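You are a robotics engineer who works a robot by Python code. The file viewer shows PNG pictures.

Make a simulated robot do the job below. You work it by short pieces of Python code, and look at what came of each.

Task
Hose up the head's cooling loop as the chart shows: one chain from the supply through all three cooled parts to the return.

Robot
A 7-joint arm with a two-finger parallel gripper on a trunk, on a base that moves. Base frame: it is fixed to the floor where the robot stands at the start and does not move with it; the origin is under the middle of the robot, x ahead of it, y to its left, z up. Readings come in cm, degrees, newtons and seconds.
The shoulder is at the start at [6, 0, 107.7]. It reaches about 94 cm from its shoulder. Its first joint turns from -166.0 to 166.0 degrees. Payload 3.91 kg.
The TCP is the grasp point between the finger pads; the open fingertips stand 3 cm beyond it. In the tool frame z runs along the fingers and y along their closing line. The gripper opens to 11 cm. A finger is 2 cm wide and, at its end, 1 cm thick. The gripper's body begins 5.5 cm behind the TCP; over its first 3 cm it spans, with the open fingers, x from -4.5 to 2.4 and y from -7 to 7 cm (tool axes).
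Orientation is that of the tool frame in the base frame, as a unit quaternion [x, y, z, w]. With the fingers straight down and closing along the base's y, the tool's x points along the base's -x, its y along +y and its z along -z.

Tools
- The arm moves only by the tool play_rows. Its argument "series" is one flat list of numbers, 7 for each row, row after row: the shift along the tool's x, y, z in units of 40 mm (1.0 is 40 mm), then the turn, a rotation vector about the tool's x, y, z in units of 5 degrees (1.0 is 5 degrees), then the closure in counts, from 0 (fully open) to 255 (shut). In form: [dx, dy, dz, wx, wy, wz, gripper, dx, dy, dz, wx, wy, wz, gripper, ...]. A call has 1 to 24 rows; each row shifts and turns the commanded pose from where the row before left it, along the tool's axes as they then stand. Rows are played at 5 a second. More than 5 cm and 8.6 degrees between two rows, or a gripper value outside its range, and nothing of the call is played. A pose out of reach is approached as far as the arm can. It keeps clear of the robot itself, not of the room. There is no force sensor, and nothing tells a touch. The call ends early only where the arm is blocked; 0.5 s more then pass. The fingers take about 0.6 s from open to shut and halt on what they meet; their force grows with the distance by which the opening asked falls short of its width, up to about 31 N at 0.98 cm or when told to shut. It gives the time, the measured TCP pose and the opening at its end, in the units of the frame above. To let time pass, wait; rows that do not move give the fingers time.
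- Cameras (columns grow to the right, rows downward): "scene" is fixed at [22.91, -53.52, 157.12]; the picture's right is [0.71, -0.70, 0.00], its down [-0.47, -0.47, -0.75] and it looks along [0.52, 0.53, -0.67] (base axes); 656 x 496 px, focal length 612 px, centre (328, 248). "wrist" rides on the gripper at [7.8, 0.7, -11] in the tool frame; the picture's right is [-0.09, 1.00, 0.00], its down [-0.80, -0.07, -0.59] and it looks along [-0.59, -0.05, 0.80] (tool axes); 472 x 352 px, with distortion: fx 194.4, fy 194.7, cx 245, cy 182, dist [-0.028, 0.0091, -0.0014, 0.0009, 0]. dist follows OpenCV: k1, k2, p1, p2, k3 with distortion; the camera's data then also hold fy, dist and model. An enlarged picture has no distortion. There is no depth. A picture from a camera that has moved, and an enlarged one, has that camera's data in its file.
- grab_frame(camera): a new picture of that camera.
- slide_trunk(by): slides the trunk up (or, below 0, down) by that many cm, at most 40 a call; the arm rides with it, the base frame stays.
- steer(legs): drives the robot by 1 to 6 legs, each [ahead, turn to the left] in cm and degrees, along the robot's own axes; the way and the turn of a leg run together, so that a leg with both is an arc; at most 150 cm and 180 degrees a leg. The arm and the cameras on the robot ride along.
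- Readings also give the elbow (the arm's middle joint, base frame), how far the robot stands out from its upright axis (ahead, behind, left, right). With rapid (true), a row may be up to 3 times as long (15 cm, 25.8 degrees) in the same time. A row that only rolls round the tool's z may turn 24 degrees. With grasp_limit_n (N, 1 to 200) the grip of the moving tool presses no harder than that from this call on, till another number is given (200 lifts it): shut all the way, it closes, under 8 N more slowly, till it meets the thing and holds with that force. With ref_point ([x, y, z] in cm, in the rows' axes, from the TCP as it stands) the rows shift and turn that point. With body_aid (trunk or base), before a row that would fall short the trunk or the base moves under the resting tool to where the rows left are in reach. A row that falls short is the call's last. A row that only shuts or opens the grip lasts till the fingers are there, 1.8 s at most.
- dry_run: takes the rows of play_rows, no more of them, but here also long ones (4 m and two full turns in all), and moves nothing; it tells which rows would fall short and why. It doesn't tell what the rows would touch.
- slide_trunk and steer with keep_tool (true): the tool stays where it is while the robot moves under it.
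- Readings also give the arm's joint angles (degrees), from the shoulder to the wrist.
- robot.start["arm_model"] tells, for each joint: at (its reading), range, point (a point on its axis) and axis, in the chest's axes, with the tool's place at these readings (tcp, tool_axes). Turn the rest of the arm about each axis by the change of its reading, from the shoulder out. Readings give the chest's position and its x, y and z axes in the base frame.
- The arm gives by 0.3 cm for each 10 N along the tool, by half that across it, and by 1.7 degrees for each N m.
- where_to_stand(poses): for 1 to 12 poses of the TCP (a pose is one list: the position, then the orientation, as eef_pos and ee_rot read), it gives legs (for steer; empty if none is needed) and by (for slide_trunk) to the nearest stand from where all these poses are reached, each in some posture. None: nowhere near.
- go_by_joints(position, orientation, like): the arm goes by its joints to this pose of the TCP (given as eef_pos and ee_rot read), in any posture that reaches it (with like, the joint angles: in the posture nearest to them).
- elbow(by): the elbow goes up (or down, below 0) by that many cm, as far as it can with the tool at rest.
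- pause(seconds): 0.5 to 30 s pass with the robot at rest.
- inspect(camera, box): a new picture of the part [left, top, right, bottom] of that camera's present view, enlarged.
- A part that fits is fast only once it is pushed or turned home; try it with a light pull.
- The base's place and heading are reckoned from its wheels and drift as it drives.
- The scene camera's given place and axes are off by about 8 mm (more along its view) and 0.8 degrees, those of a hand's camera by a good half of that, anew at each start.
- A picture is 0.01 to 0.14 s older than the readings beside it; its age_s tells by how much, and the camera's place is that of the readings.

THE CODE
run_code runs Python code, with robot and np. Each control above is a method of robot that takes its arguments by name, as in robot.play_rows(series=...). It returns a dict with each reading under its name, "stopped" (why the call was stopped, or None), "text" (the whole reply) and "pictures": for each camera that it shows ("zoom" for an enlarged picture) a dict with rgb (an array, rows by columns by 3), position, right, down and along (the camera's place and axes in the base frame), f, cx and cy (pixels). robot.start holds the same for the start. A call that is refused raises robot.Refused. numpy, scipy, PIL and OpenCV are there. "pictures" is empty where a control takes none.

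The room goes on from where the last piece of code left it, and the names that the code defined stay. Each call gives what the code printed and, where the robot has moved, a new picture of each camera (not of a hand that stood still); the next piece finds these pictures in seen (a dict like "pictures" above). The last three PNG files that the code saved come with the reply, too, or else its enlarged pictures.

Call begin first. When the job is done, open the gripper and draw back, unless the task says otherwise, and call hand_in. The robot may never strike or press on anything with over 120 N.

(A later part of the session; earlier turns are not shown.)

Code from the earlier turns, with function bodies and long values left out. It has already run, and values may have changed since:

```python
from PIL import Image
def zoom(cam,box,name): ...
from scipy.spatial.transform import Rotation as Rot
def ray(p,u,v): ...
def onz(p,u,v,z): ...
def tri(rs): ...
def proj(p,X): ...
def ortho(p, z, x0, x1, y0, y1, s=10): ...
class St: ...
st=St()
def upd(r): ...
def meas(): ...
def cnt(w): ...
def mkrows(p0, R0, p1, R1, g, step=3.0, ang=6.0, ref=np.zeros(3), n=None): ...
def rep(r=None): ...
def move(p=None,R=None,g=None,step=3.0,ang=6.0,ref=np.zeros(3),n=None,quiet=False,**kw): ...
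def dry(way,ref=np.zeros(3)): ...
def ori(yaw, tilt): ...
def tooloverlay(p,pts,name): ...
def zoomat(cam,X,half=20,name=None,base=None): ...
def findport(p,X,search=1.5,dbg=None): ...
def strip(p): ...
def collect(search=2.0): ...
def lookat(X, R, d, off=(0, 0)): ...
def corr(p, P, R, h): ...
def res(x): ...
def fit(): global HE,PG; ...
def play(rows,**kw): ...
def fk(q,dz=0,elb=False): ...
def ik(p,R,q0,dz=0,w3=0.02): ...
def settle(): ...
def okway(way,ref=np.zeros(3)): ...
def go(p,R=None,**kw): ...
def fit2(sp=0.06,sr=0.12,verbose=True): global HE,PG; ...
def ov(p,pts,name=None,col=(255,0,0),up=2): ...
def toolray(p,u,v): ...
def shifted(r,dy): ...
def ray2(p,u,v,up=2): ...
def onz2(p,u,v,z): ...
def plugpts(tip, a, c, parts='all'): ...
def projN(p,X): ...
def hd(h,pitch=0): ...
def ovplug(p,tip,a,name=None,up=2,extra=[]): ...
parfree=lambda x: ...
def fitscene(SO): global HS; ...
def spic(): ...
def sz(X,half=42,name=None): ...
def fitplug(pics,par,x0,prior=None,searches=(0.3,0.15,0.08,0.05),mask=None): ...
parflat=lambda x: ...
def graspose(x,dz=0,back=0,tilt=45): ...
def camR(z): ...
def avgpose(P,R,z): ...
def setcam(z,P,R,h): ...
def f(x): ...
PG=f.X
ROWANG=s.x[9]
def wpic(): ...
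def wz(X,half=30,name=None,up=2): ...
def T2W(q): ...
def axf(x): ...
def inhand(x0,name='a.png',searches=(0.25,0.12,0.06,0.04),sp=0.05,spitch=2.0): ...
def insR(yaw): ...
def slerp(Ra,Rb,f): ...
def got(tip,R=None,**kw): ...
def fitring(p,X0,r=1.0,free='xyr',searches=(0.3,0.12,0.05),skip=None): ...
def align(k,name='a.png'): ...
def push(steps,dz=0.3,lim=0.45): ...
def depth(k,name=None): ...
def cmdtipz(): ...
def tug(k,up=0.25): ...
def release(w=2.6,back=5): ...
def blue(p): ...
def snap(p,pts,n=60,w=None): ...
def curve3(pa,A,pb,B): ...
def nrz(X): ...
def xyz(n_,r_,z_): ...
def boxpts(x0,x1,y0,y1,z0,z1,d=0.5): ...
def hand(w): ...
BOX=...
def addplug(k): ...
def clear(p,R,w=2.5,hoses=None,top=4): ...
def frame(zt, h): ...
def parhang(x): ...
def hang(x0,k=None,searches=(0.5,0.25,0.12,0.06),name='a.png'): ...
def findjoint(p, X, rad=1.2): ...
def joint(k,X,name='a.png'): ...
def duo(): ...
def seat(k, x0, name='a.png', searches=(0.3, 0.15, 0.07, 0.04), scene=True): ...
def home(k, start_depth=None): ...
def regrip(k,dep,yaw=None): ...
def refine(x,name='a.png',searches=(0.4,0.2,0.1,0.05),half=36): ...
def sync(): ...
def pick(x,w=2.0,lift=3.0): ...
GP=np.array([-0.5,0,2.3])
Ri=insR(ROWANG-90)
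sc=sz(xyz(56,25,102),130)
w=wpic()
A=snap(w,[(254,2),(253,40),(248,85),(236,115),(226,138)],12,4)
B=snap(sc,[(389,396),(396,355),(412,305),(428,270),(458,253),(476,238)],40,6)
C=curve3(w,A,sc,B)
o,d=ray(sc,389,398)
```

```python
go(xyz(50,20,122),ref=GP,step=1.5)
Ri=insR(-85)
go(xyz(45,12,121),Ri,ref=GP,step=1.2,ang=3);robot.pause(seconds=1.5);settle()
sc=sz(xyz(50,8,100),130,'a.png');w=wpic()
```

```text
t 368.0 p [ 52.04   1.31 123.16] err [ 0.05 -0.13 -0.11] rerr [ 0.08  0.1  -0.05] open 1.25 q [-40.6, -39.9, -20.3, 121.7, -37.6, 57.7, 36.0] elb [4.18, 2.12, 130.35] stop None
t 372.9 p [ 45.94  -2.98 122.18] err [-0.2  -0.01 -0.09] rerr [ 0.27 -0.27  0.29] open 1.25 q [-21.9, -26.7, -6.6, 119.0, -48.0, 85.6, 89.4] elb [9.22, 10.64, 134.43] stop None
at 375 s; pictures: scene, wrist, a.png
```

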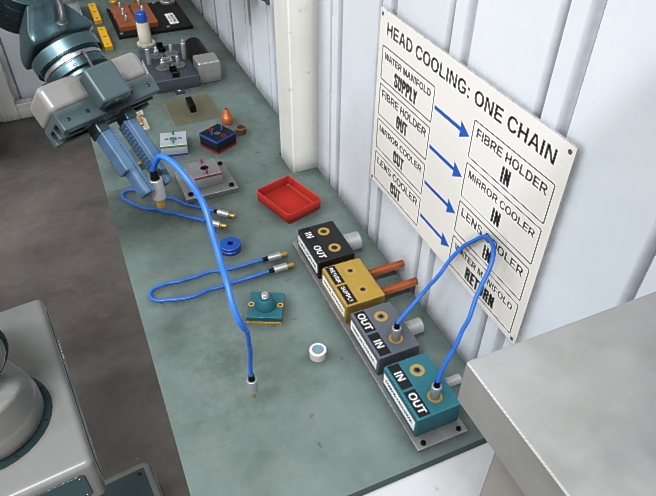

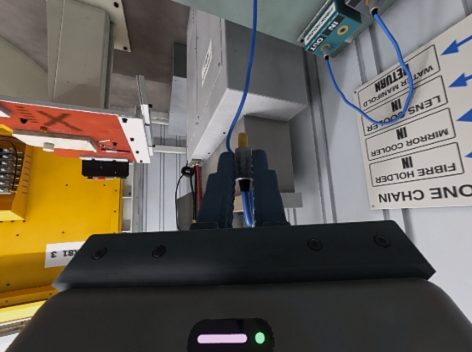

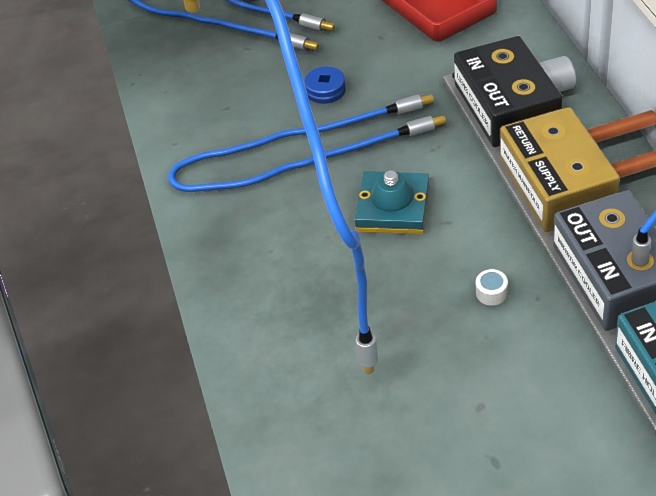

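```python
o,d=ray(sc,365,330);print(nrz(o+d*(93.2-o[2])/d[2]))
r=upd(robot.slide_trunk(by=-6.5));sync()
r=upd(robot.slide_trunk(by=-10,keep_tool=True));sync();print(nrz(T2W(GP)))
go(xyz(50,17.5,108),ref=GP,step=0.8);settle()
sz(xyz(54,12,95),130,'a.png')
go(xyz(58,24,102),ref=GP,step=0.8);settle()
sz(xyz(54,12,95),130,'b.png');
```

```text
[51.2   6.04 93.2 ]
[ 45.05  11.97 114.46]
t 382.3 p [ 52.78   0.39 109.31] err [0.01 0.03 0.04] rerr [-0.07 -0.03  0.04] open 1.2 q [-22.7, -15.7, -3.2, 105.9, -45.9, 89.7, 90.3] elb [16.65, 11.68, 120.26] stop None
t 386.6 p [ 62.54   3.44 103.21] err [-0.03 -0.12 -0.06] rerr [-0.25 -0.07 -0.03] open 1.2 q [-23.1, -0.7, -1.0, 101.4, -45.4, 83.9, 99.5] elb [26.48, 13.3, 120.64] stop None
at 387 s; pictures: scene, wrist, a.png, b.png
```

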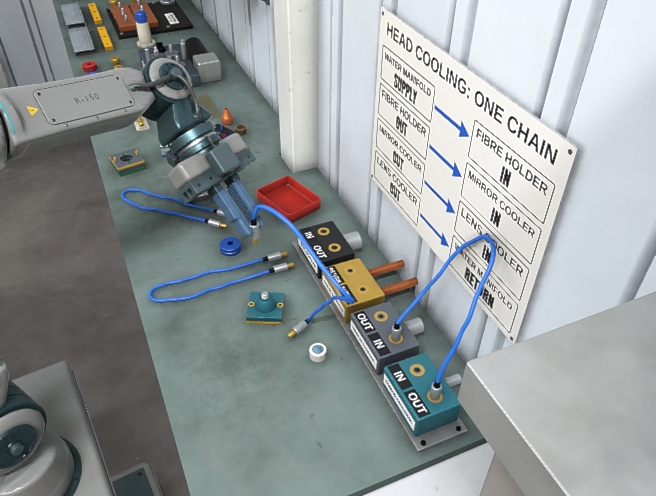

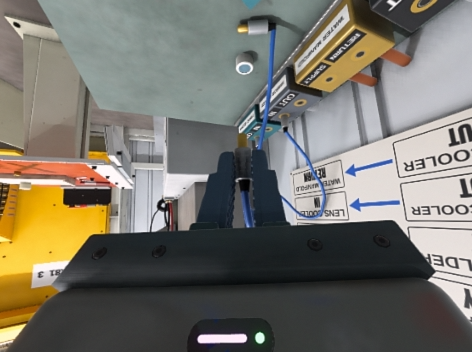

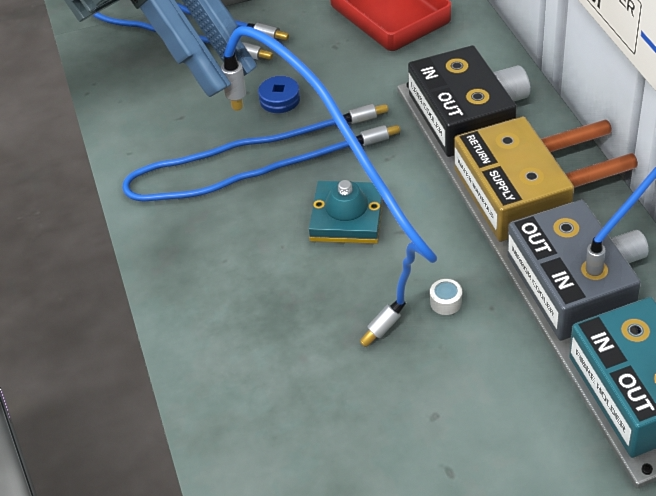

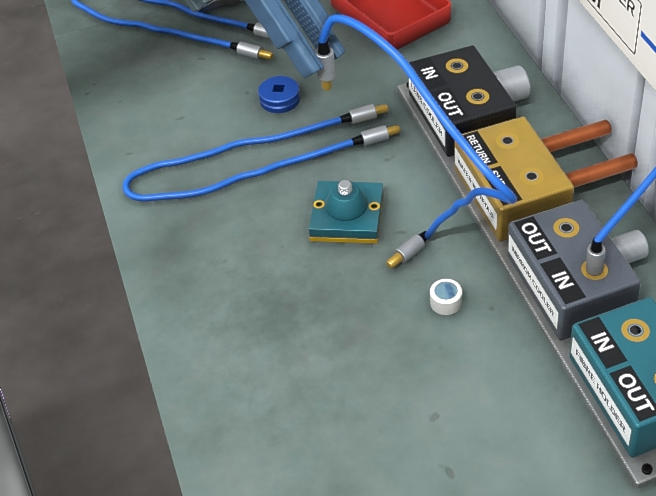

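```python
ih=inhand(st.ih,sp=0.07,spitch=2.0)
zs=sz(T2W(st.tip),42);ovplug(zs,T2W(st.tip),st.Re.apply(st.ax),'c.png',up=1)
go(xyz(66,26,100),insR(-75),ref=GP,step=0.8,ang=2);settle()
sz(xyz(68,24,92),90,'a.png')
got(PG['LI']+xyz(-1,-2,5),insR(-55),step=0.8,ang=2);settle()
sz(xyz(70,26,92),90,'b.png');
```

```text
inhand [ 1.71  0.01  4.33 47.29 -0.15] perp 1.97 s 4.19
t 391.5 p [ 70.46   2.27 101.09] err [ 0.05 -0.27 -0.1 ] rerr [ 0.11 -0.04 -0.27] open 1.2 q [-21.4, 7.6, -1.8, 96.1, -48.6, 73.7, 93.9] elb [31.8, 13.62, 119.58] stop None
t 395.7 p [79.07  6.56 96.1 ] err [ 0.02 -0.14 -0.17] rerr [-0.23  0.14 -0.19] open 1.22 q [-21.3, 15.1, 0.7, 94.6, -51.5, 57.1, 86.9] elb [36.71, 14.43, 117.9] stop None
at 396 s; pictures: scene, wrist, c.png, a.png, b.png
```

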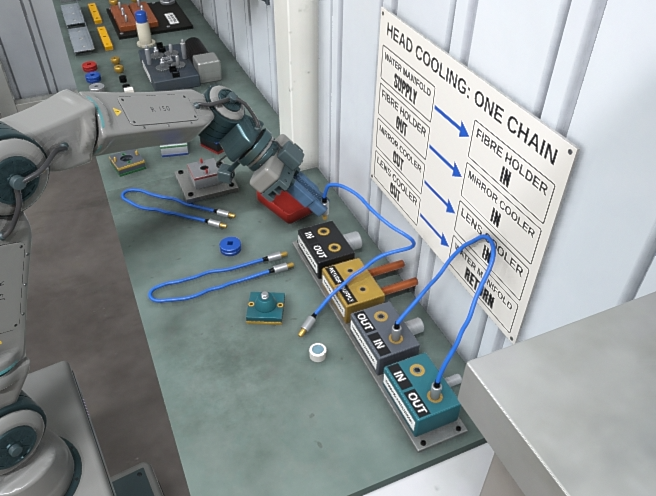

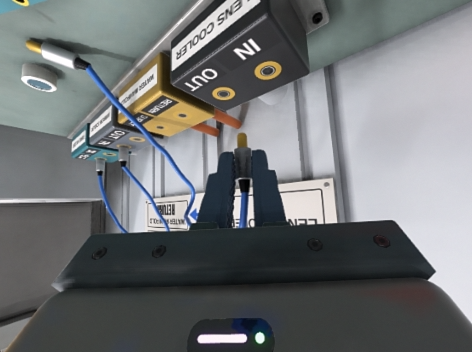

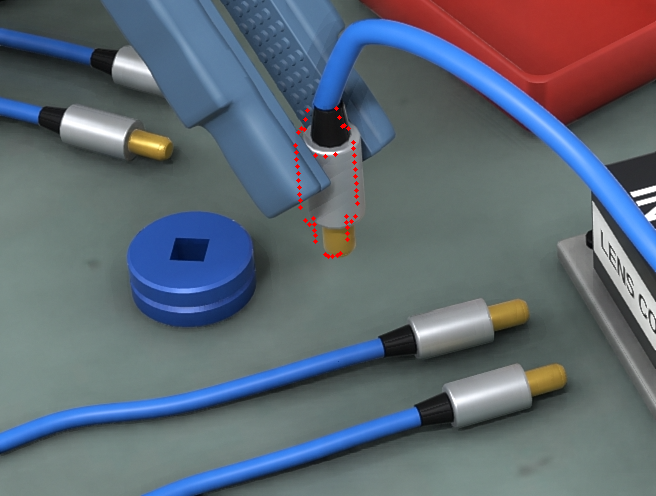

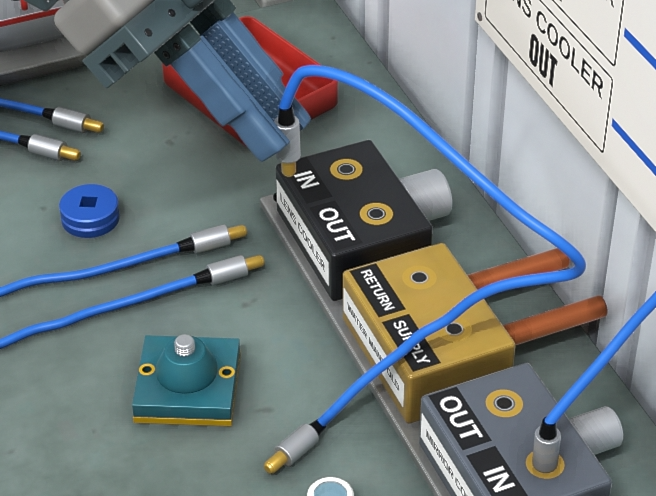

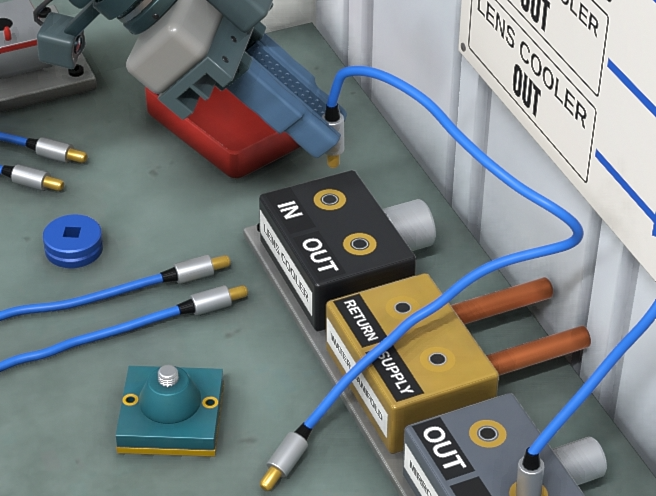

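```python
st.ih=np.array([1.66,0.01,4.38,45.8,0]);st.tip=st.ih[:3].copy();st.ax=axf(st.ih)
got(PG['LI']+[0,0,1.2],insR(-55),step=0.8,ang=2);sync()
def held(k,name='a.png',sperp=0.08):
    # joint fit of the held plug near port k; the ring ties the wrist picture to the scene picture
    settle();wpic();c=T2W(st.tip)+[0,0,0.8];zw=wz(c,38);zs=sz(c,42)
    xr,er=fitring(zw,PG[k],1.05,'xyz');off=xr[:3]-PG[k]
    if er>0.02 or np.linalg.norm(off)>0.5: print('ring fit doubtful',off,er);off=np.zeros(3)
    zw['position']=zw['position']-off;P,R=st.Pe-off,st.Re
    par=lambda x:(P+R.apply(x[:3]),R.apply(axf(x)))
    def perp(x): return (x[:3]-3.0*axf(x))@np.array([-.707,0,.707])
    def mask(p,P_):
        m=np.ones(len(P_))
        if p is zw: m[10:30]=0
        else:
            # drop points that the near finger hides
            o=R.inv().apply(p['position']-P);Q=R.inv().apply(P_-P);sg=np.sign(o[1])
            for y in (0.62,1.1,1.6):
                H=Q+(o-Q)*((sg*y-Q[:,1])/(o[1]-Q[:,1]))[:,None]
                m[(np.abs(H[:,0])<1.12)&(H[:,2]<2.92)]=0
        return m
    x0=st.ih.copy()
    x,e=fitplug([zw,zs],par,x0,prior=lambda x:[(perp(x)-perp(x0))/sperp,(x[3]-x0[3])/2.0,x[4]/0.7],searches=(0.25,0.12,0.06,0.04),mask=mask)
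    st.ih=x;st.tip=x[:3].copy();st.ax=axf(x);tip,a=par(x)
    A_=ovplug(zw,tip,a,up=1.4);B_=ovplug(zs,tip,a,up=1);H=min(A_.shape[0],B_.shape[0]);Image.fromarray(np.hstack([A_[:H],B_[:H]])).save(name)
    print('inhand',x,'perp %.2f'%perp(x),'tip-port',nrz(tip-PG[k]),'lean',np.degrees(nrz(a)[:2]),'ring off',nrz(off));return tip-PG[k],a
d,a=held('LI')
```

```text
t 398.0 p [80.71  7.93 92.37] err [-0.02 -0.25 -0.15] rerr [-0.4  -0.4  -0.32] open 1.22 q [-22.4, 19.3, 0.6, 94.4, -52.3, 55.3, 90.9] elb [39.19, 15.22, 117.28] stop None
inhand [ 1.6  -0.04  4.59 46.54 -0.55] perp 2.20 tip-port [ 0.24 -0.41  0.91] lean [-0.41 -0.24] ring off [ 0.04 -0.01  0.08]
at 399 s; pictures: scene, wrist, a.png
```

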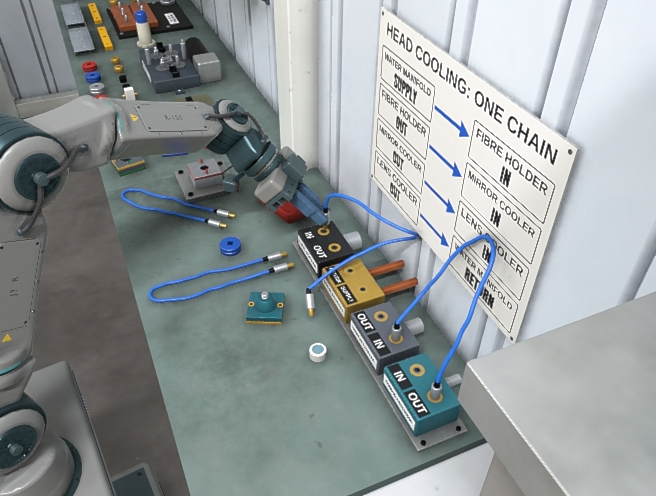

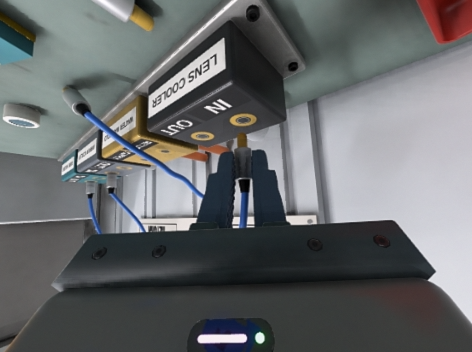

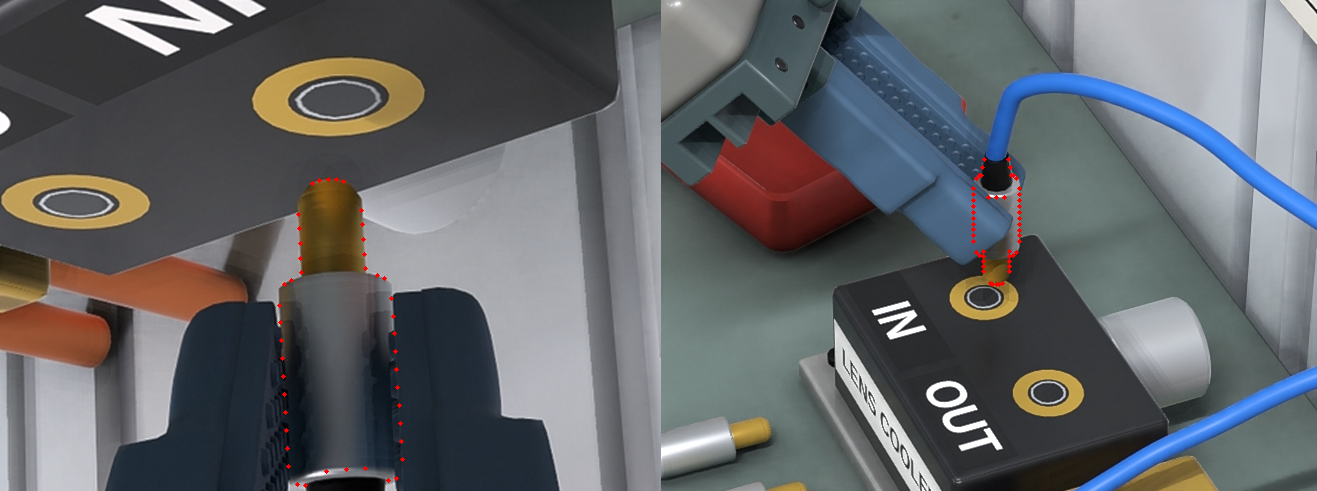

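```python
def start(k,d,hover=0.35):
    move(st.p-d+[0,0,hover],step=0.5,quiet=True)
    d,a=held(k,'a.png')
    move(st.p-np.r_[d[:2],0],quiet=True)
    if np.linalg.norm(d[:2])>0.12: d,a=held(k,'a.png');move(st.p-np.r_[d[:2],0],quiet=True)
    move(st.p-[0,0,d[2]+0.3],step=0.2,quiet=True)
    for i in range(5):
        settle();dep=depth(k,'b.png');e=nrz(st.Pe-st.p);print('depth %.2f'%dep,'err',e,st.r['opening'])
        if dep>0.68 or e[2]>0.5: break
        move(st.p-[0,0,0.2],quiet=True)
    return dep
dep=start('LI',d)
```

```text
inhand [ 1.6  -0.04  4.6  46.54 -0.59] perp 2.20 tip-port [-0.05  0.07  0.39] lean [-0.55 -0.17] ring off [-0.03 -0.01  0.02]
depth 0.24 err [-0.06  0.03  0.02] 1.22
depth 0.34 err [-0.03  0.06  0.07] 1.22
depth 0.43 err [0.01 0.08 0.25] 1.22
depth 0.67 err [-0.11  0.01  0.24] 1.22
depth 0.79 err [-0.    0.05  0.28] 1.22
at 407 s; pictures: scene, wrist, a.png, b.png
```

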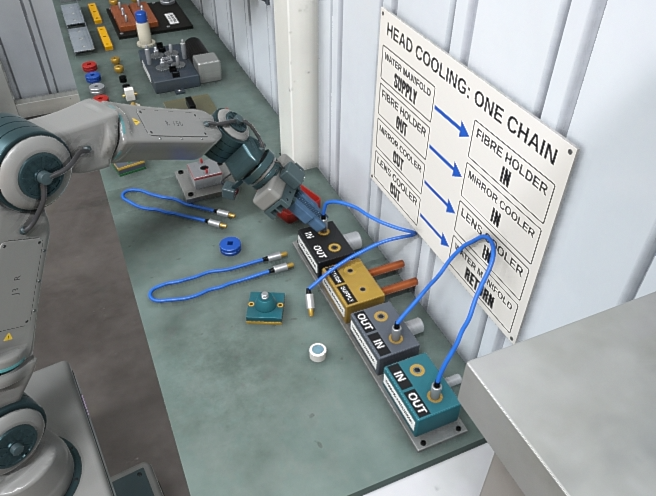

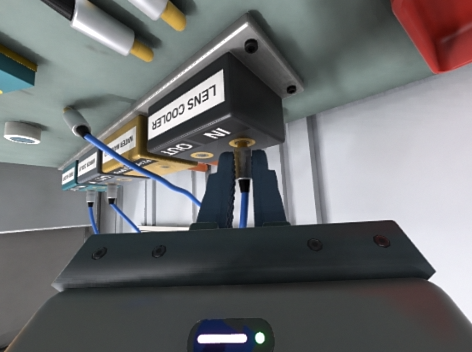

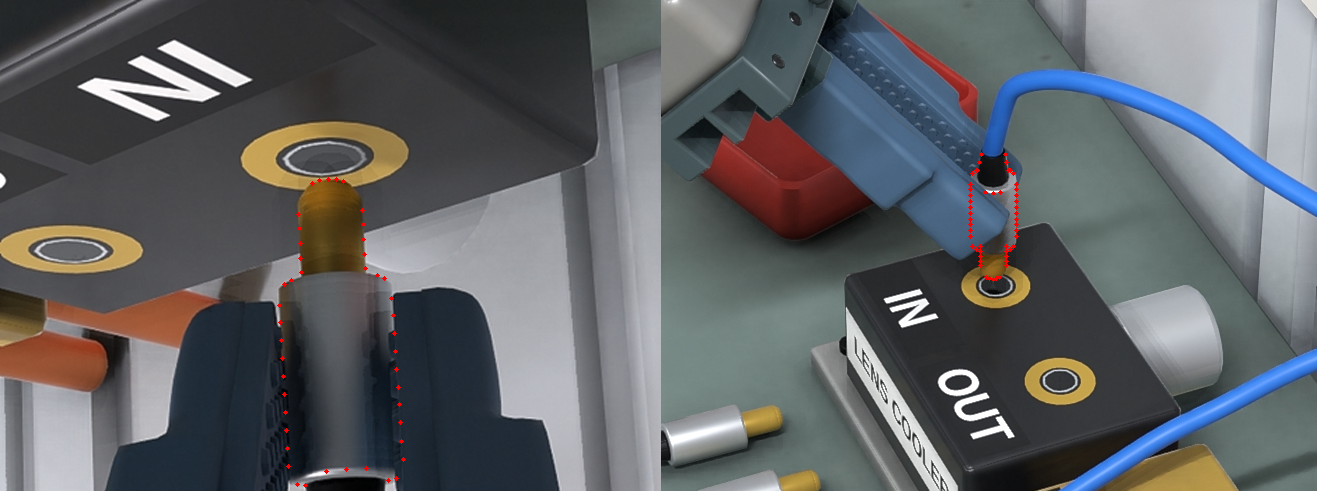

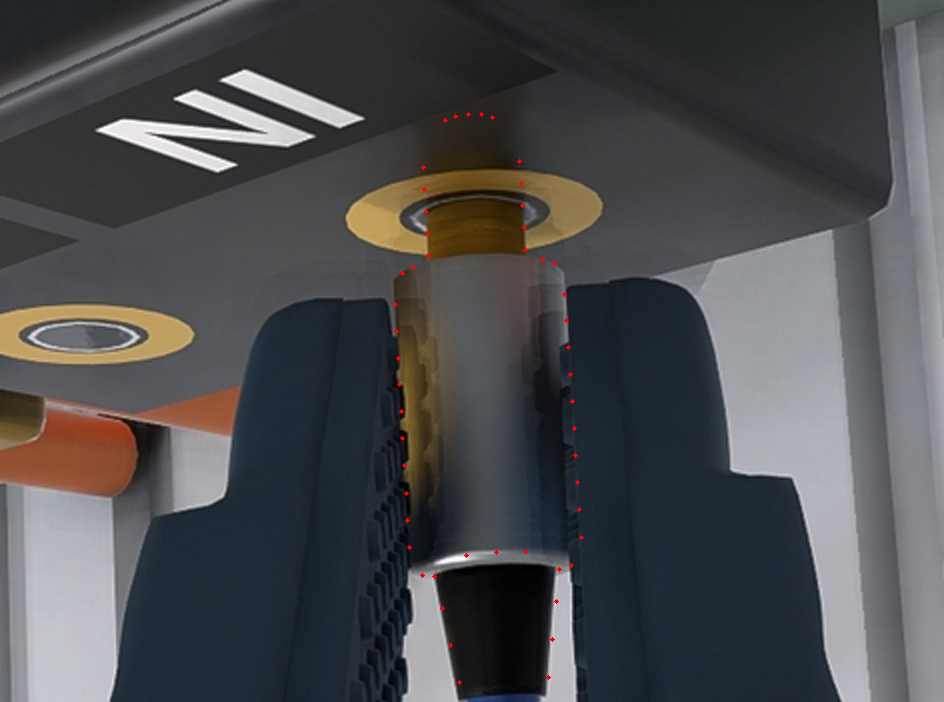

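```python
def regrip(k,dep,yaw=None):
    move(st.p+[0,0,0.2],quiet=True);move(g=cnt(2.2),quiet=True);sync()
    st.ih=np.array([1.80,0,4.28,45,0]);st.tip=st.ih[:3].copy();st.ax=axf(st.ih)
    R=ori(ROWANG-90 if yaw is None else yaw,45)
    got(PG[k]+[0,0,-dep],R,step=0.8,ang=2,quiet=True);settle()
    z=wz(PG[k]+[0,0,1.2],36);x,e=fitring(z,PG[k],1.05,'xy');d=x[:3]-[0,0,dep]-T2W(st.tip);print('fix',nrz(d),round(e,3))
    yv=st.R.apply([0,1,0])
    if e<0.02 and np.linalg.norm(d)<0.5: move(st.p+(d@yv)*yv,quiet=True)
    move(g=255)
    def mask(p,P_):
        m=np.ones(len(P_));m[:30]=0;m[-5:]=0;return m
    settle();z=wz(PG[k]+[0,0,1.2],36);P,R=st.Pe,st.Re
    par=lambda x:(P+R.apply(st.tip+st.ax*x[0]+[0,x[1],0]),R.apply(st.ax))
    x,e=fitplug([z],par,[0,0],searches=(0.25,0.12,0.06),mask=mask);print('in hand shift',x)
    st.tip=st.tip+st.ax*x[0]+[0,x[1],0];print('depth',round(depth(k,'c.png'),2))
def finish(k,dep,yaw=None):
    regrip(k,dep,yaw);d=home(k)
    if d>1.2:
        d=tug(k)
        if d>1.18:
            release();addplug(k);return seat(k,[1.3,0,0],'b.png')
    print('NOT HOME')
finish('LI',0.78,-55)
```

```text
fix [ 0.01 -0.05 -0.  ] 0.001
t 410.0 p [80.96  8.09 90.54] err [ 0.12  0.11 -0.06] rerr [-0.11  0.01  0.17] open 1.22 q [-22.2, 20.4, 0.6, 95.3, -52.0, 53.7, 91.3] elb [39.58, 15.25, 116.79] stop None
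in hand shift [-0.01 -0.01]
depth 0.78
cmd -1.07 depth 0.78 err [0.01 0.09 0.3 ]
cmd -1.37 depth 0.87 err [-0.05  0.08  0.49]
cmd -1.51 depth 0.90 err [-0.07  0.06  0.62]
cmd -1.65 depth 0.94 err [-0.01  0.02  0.73]
cmd -1.79 depth 1.25 err [-0.02  0.08  0.59]
final depth 1.34 [0.01 0.   0.55]
cmd tip z -1.13 tip z -1.26 err n,row,z [ 0.07  0.04 -0.12] rerr [0.1  0.39 0.09] 1.18
depth under pull 1.34
t 419.5 p [78.71 10.84 93.83] err [-0.1  -0.04 -0.14] rerr [-0.15  0.16  0.12] open 2.59 q [-24.8, 16.5, 2.0, 95.1, -50.1, 59.1, 90.4] elb [37.35, 15.29, 117.89] stop None
LI depth 1.35 lean [-0.9   0.15] off [ 0.01 -0.01] e 0.004 err [-0.07 -0.11 -0.09]
at 420 s; pictures: scene, wrist, c.png, a.png, b.png
```

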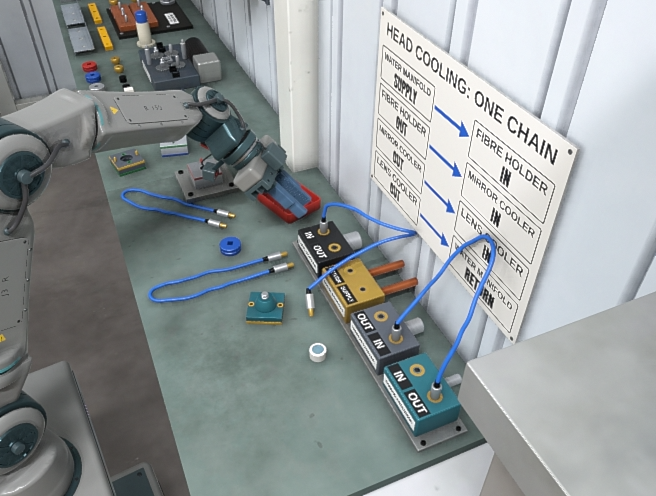

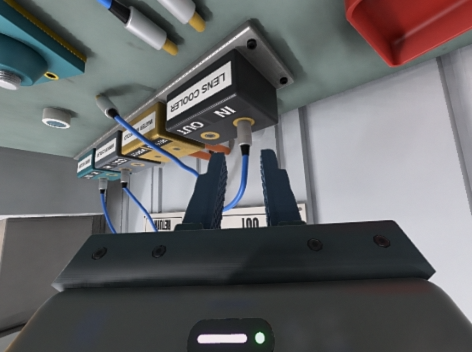

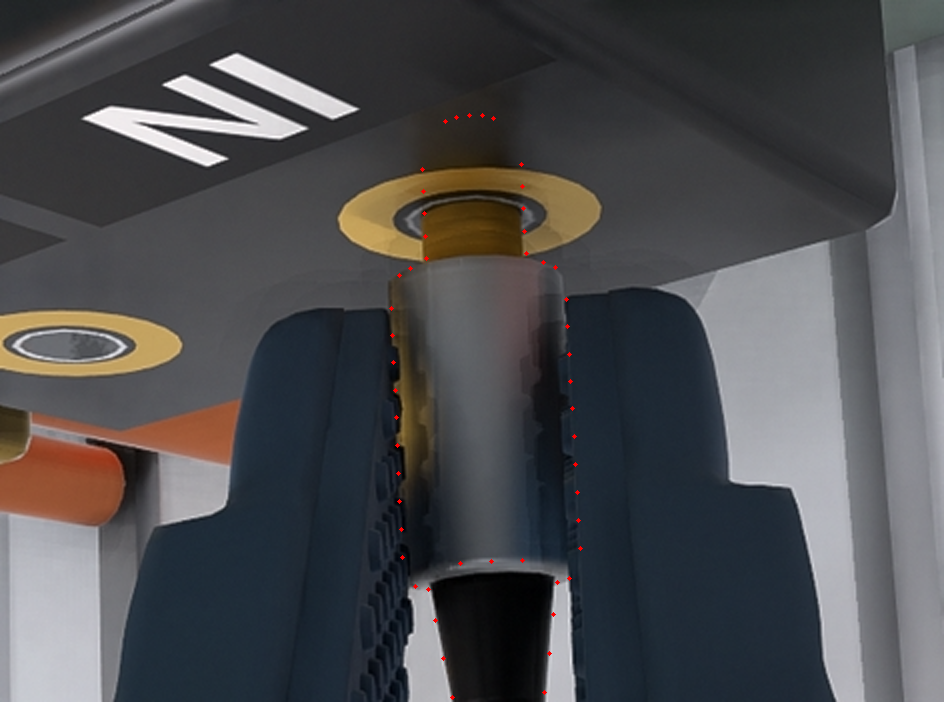

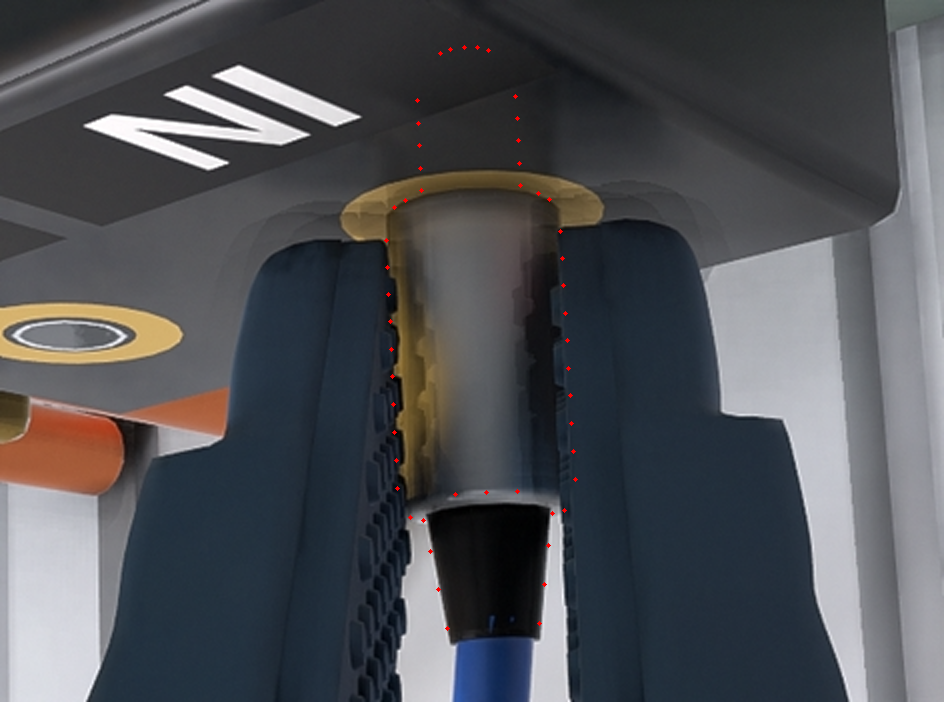

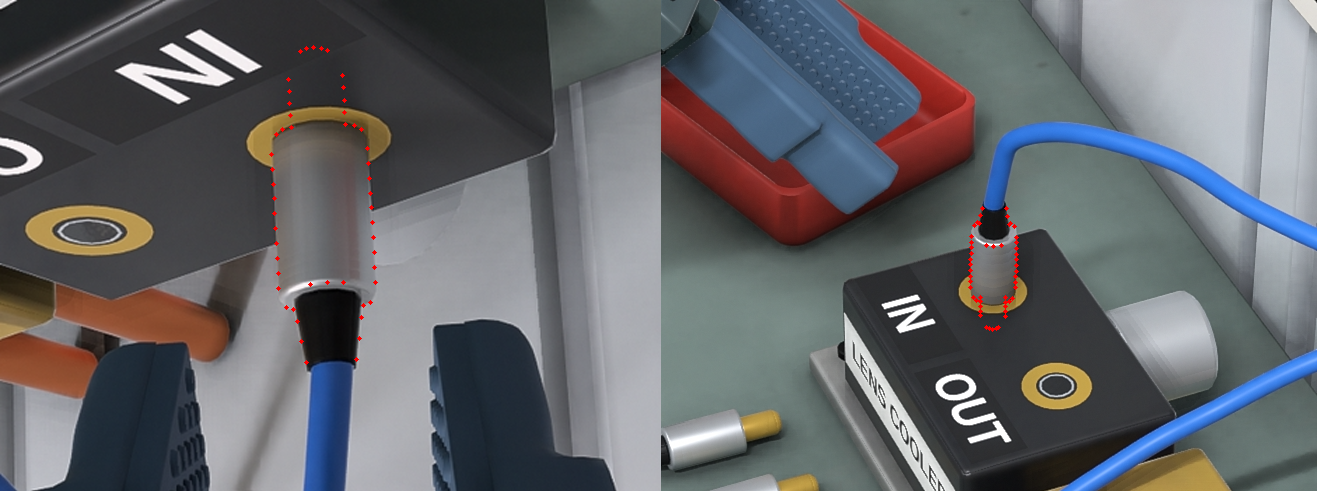

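```python
go(xyz(64,36,99),ori(-35,38),ref=GP,g=cnt(3))
r=upd(robot.slide_trunk(by=-10,keep_tool=True));sync()
go(xyz(61,24,95),ori(ROWANG-90,30),ref=GP);sync()
zs=sz(xyz(67,24,85),50,'a.png');zw=wz(xyz(66.5,24,85),50,'b.png')
```

```text
t 421.3 p [ 71.45  11.79 100.51] err [0.28 0.11 0.01] rerr [-0.17  0.16  0.24] open 2.98 q [-19.6, -0.5, 4.2, 103.0, -32.6, 53.1, 58.2] elb [26.47, 13.37, 120.63] stop None
t 425.3 p [64.12  1.1  96.67] err [ 0.05  0.02 -0.07] rerr [-0.07 -0.29  0.14] open 2.98 q [-14.5, -9.8, -11.9, 99.0, -7.3, 60.9, 10.6] elb [20.36, 11.87, 110.15] stop None
at 426 s; pictures: scene, wrist, a.png, b.png
```

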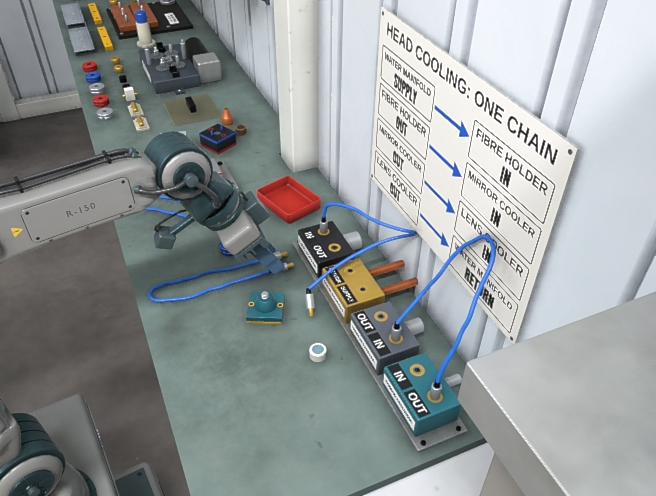

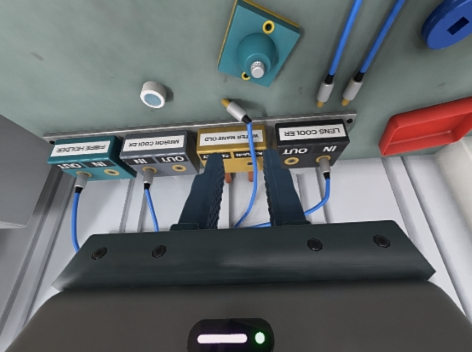

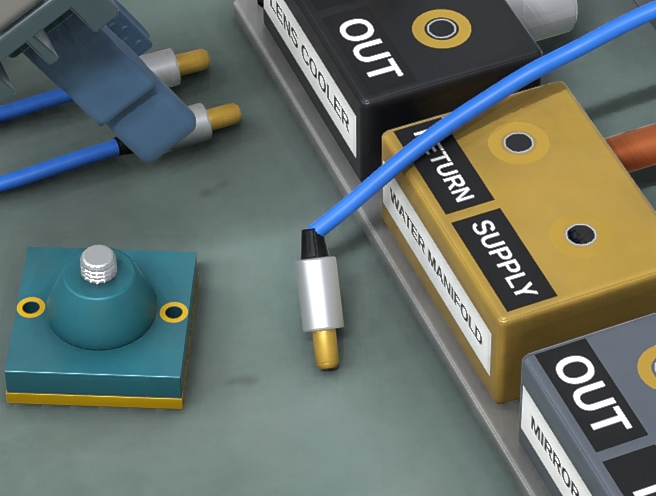

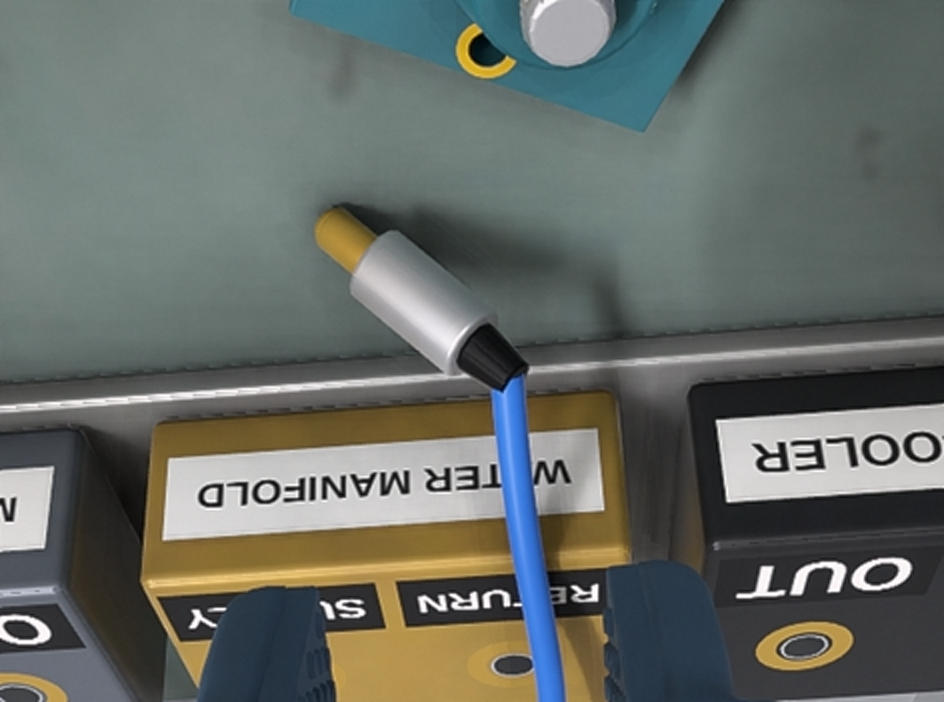

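```python
Tp,e=tri([ray2(zw,326,218),ray(zs,327,364)]);J,e2=tri([ray2(zw,514,376),ray(zs,313,233)]);print(nrz(Tp),nrz(J),e,e2,np.linalg.norm(Tp-J))
a=(Tp-J)/np.linalg.norm(Tp-J)
xf,e=fitplug([zw,zs],parfree,np.r_[Tp,np.degrees(np.arctan2(a[1],a[0])),np.degrees(np.arcsin(a[2]))],searches=(0.25,0.12,0.06));Tp,a=parfree(xf);print(xf,e,nrz(Tp),nrz(a))
ovplug(zw,Tp,a,'a.png')
A=snap(zw,np.array([(510,392),(518,500),(536,590),(550,695)])/2,8,14)
B=snap(zs,[(320,229),(380,180),(450,122),(520,78),(650,12)],40,14)
C=curve3(zw,A,zs,B);print(np.c_[nrz(C),C[:,3]])
BOX['teal']=(55.5,63.4,21.6,29.6,82,84)
BOX['plugsB']=(62,68.5,31.5,37,82,83.7)
def bodygrip(Tp,a,roll,ang=45,perp=1.75,s=4.3):
    # u: from the finger root toward the plug, square to the plug; roll 0 is from above
    u0=np.array([0,0,-1.])-a*(-a[2]);u0/=np.linalg.norm(u0);u=Rot.from_rotvec(a*np.radians(roll)).apply(u0)
    c,s_=np.cos(np.radians(ang)),np.sin(np.radians(ang));zt=a*c+u*s_;xt=a*s_-u*c
    R=Rot.from_matrix(np.array([xt,np.cross(zt,xt),zt]).T)
    return Tp-a*s-u*perp,R
for roll in range(-90,91,15):
    p,R=bodygrip(Tp,a,roll);print(roll,nrz(R.apply([0,0,1])),clear(p,R,2.1,dict(h=C)))
```

```text
[65.71 21.49 82.37] [66.63 24.68 85.38] [0.1, 0.1] [0.02, 0.02] 4.481427934805189
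[  69.08   -3.59   82.32 -125.63  -43.16] 0.008045924619767693 [65.76 21.44 82.32] [-0.18 -0.71 -0.68]
[[66.84 24.55 85.57  0.03]
 [67.43 24.56 86.05  0.  ]
 [68.1  24.6  86.5   0.  ]
 [68.85 24.67 86.93  0.  ]
 [69.68 24.75 87.35  0.  ]
 [70.59 24.86 87.76  0.  ]
 [71.57 24.95 88.18  0.  ]
 [72.67 25.04 88.6   0.  ]]
-90 [-0.81 -0.32 -0.48] [('body-wall', -3.43), ('cam-wall', -2.93), ('body-blkLO', -2.43), ('fing-blkSU', -1.57)]
-75 [-0.76 -0.21 -0.62] [('body-wall', -3.48), ('fing-blkSU', -1.74), ('cam-wall', -1.69), ('body-blkLO', -1.48)]
-60 [-0.66 -0.11 -0.74] [('body-wall', -3.35), ('fing-blkSU', -1.18), ('body-blkSU', -0.81), ('body-blkLO', -0.35)]
-45 [-0.53 -0.04 -0.85] [('body-wall', -3.43), ('fing-blkSU', -0.88), ('fing-h', -0.0), ('body-blkSU', 0.37)]
-30 [-0.37 -0.   -0.93] [('fing-blkSU', -0.08), ('fing-h', 0.05), ('fing-plate', 0.54), ('body-wall', 0.66)]
-15 [-0.19 -0.   -0.98] [('fing-h', 0.14), ('fing-blkSU', 0.45), ('fing-plate', 0.6), ('fing-teal', 0.75)]
0 [-0.01 -0.03 -1.  ] [('fing-h', 0.2), ('fing-teal', 0.64), ('fing-plate', 0.82), ('fing-blkSU', 0.9)]
15 [ 0.16 -0.09 -0.98] [('fing-h', 0.3), ('fing-teal', 0.59), ('fing-bench', 1.15), ('fing-plate', 1.21)]
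30 [ 0.32 -0.18 -0.93] [('fing-h', 0.48), ('fing-teal', 0.49), ('fing-bench', 0.79), ('fing-tealtop', 1.2)]
45 [ 0.44 -0.29 -0.85] [('fing-teal', 0.26), ('fing-bench', 0.43), ('fing-h', 0.64), ('fing-tealtop', 0.66)]
60 [ 0.52 -0.42 -0.74] [('fing-bench', 0.13), ('fing-teal', 0.17), ('fing-tealtop', 0.27), ('body-tealtop', 0.64)]
75 [ 0.56 -0.55 -0.62] [('fing-bench', -0.1), ('fing-teal', 0.05), ('fing-tealtop', 0.28), ('body-tealtop', 0.7)]
90 [ 0.55 -0.68 -0.48] [('fing-bench', -0.24), ('body-plugsB', -0.16), ('fing-teal', 0.05), ('body-bench', 0.18)]
at 426 s; pictures: a.png
```

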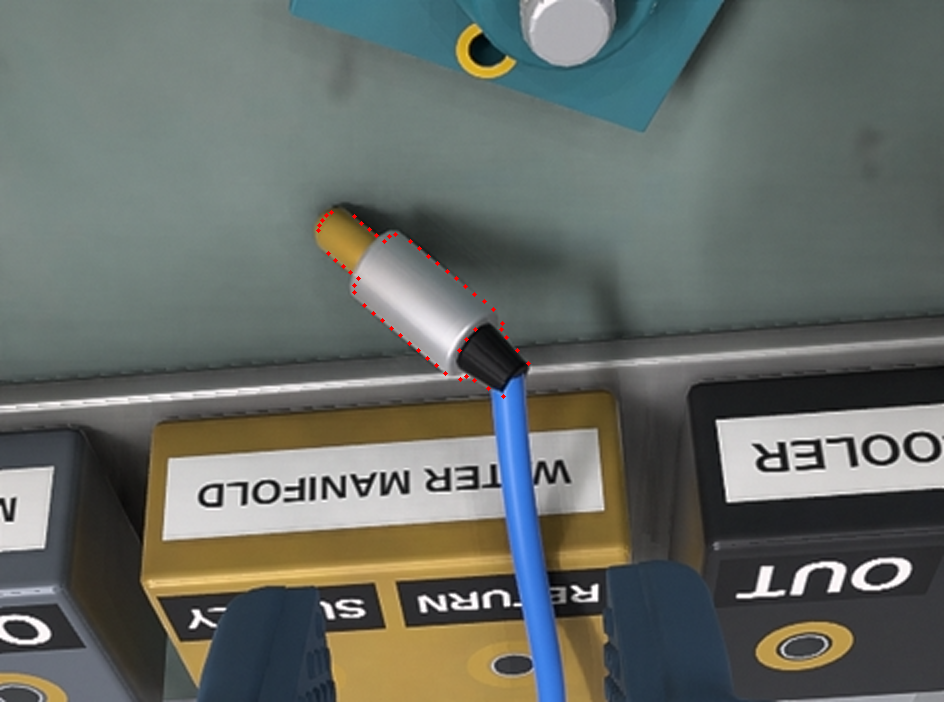

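```python
p,R=bodygrip(Tp,a,33)
go(p-R.apply([0,0,8]),R,g=cnt(2.3),step=2,ang=4)
go(p-R.apply([0,0,2.6]),R,step=1.5);sync()
zw=wz(Tp-a*2,36);zs=sz(Tp-a*2,42)
xf2,e=fitplug([zw],parfree,xf,prior=lambda x:np.r_[(x[2]-xf[2])/0.04,(x[3:]-xf[3:])/1.5],searches=(0.3,0.15,0.07));print(xf2-xf,e)
ovplug(zw,*parfree(xf2),'a.png');ovplug(zs,*parfree(xf2),'b.png',up=1);
```

```text
t 429.2 p [67.44  1.2  93.71] err [-0.11 -0.01  0.05] rerr [0.45 0.33 0.06] open 2.27 q [-17.8, 1.1, -11.2, 91.1, -16.4, 71.3, -35.9] elb [27.72, 12.29, 110.09] stop None
t 430.6 p [68.8  -0.46 88.88] err [-0.1   0.02  0.17] rerr [ 0.36  0.27 -0.05] open 2.27 q [-16.2, 3.6, -12.2, 96.3, -16.0, 63.3, -36.2] elb [29.09, 11.83, 109.71] stop None
[ 0.01  0.01  0.03  1.05 -0.86] 0.006211100334772979
at 431 s; pictures: scene, wrist, a.png, b.png
```

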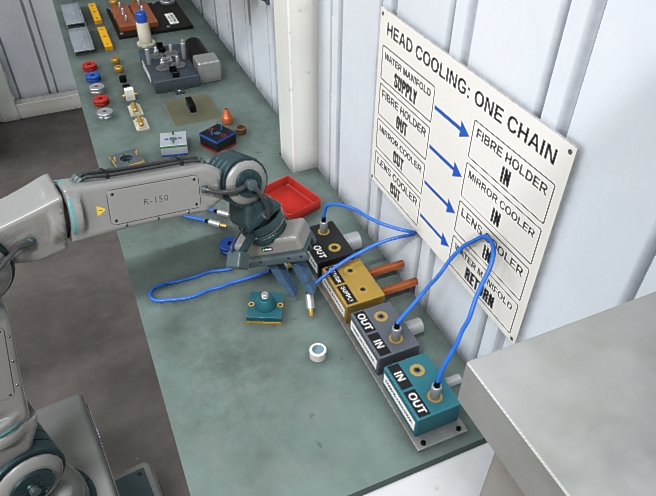

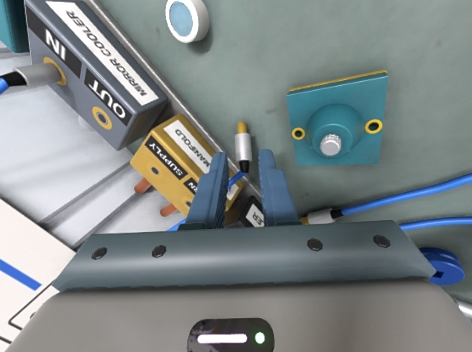

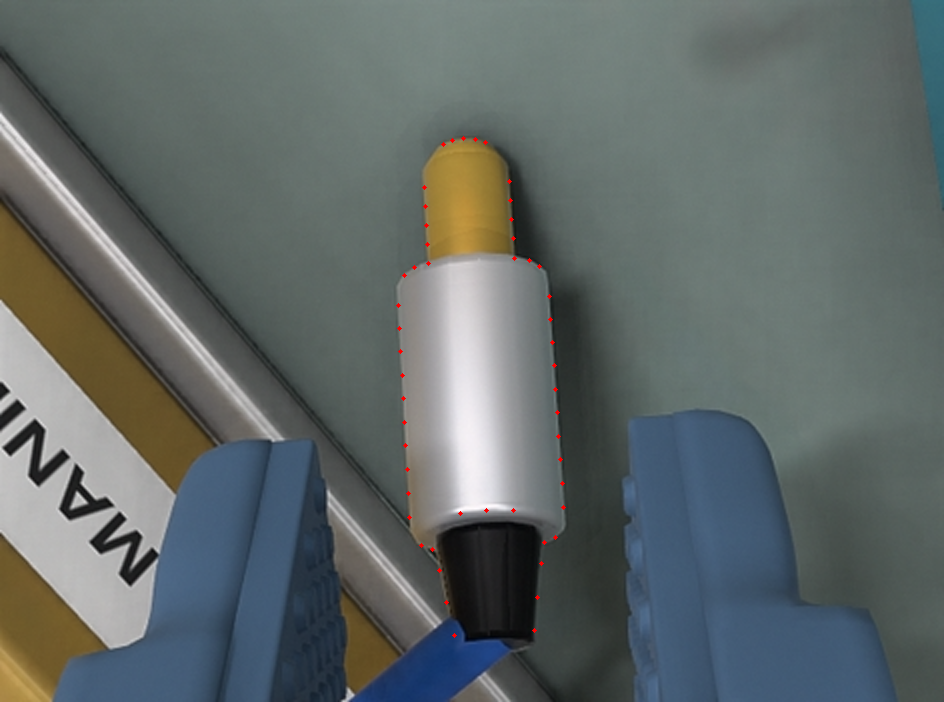

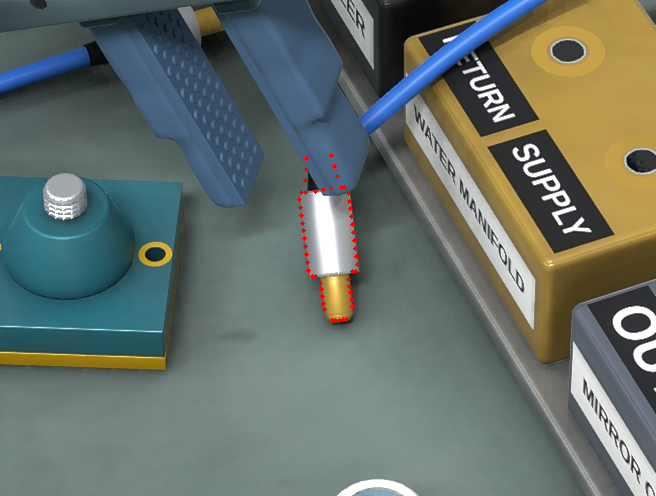

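```python
Tp,a=parfree(xf2);p,R=bodygrip(Tp,a,33,perp=1.72)
go(p,R,step=0.6);settle()
zw=wz(Tp-a*2,36);ovplug(zw,Tp,a,'c.png')
move(g=255)
move(st.p+xyz(-0.5,0,4),step=0.8)
ih=inhand(np.r_[np.array([.707,0,.707])*4.3+np.array([-.707,0,.707])*1.72,45,0],sp=0.1,spitch=1.5)
sz(xyz(68,22,90),70,'b.png');
```

```text
t 432.5 p [69.49 -1.39 86.14] err [-0.01 -0.07 -0.23] rerr [-0.34 -0.01 -0.1 ] open 2.27 q [-15.2, 4.8, -12.6, 99.3, -15.5, 57.8, -37.3] elb [30.04, 12.28, 109.99] stop None
t 433.5 p [69.49 -1.38 86.13] err [-0.01 -0.06 -0.24] rerr [-0.26 -0.01  0.4 ] open 1.23 q [-15.2, 4.8, -12.6, 99.4, -15.4, 57.6, -37.9] elb [30.13, 12.26, 109.85] stop None
t 435.1 p [69.06 -1.16 90.24] err [ 0.03 -0.02 -0.13] rerr [-0.26 -0.01  0.4 ] open 1.23 q [-15.1, 3.5, -12.2, 94.4, -14.9, 63.8, -39.4] elb [29.3, 12.12, 109.82] stop None
inhand [ 1.79 -0.05  4.17 44.61 -0.35] perp 1.66 s 4.23
at 436 s; pictures: scene, wrist, c.png, a.png, b.png
```

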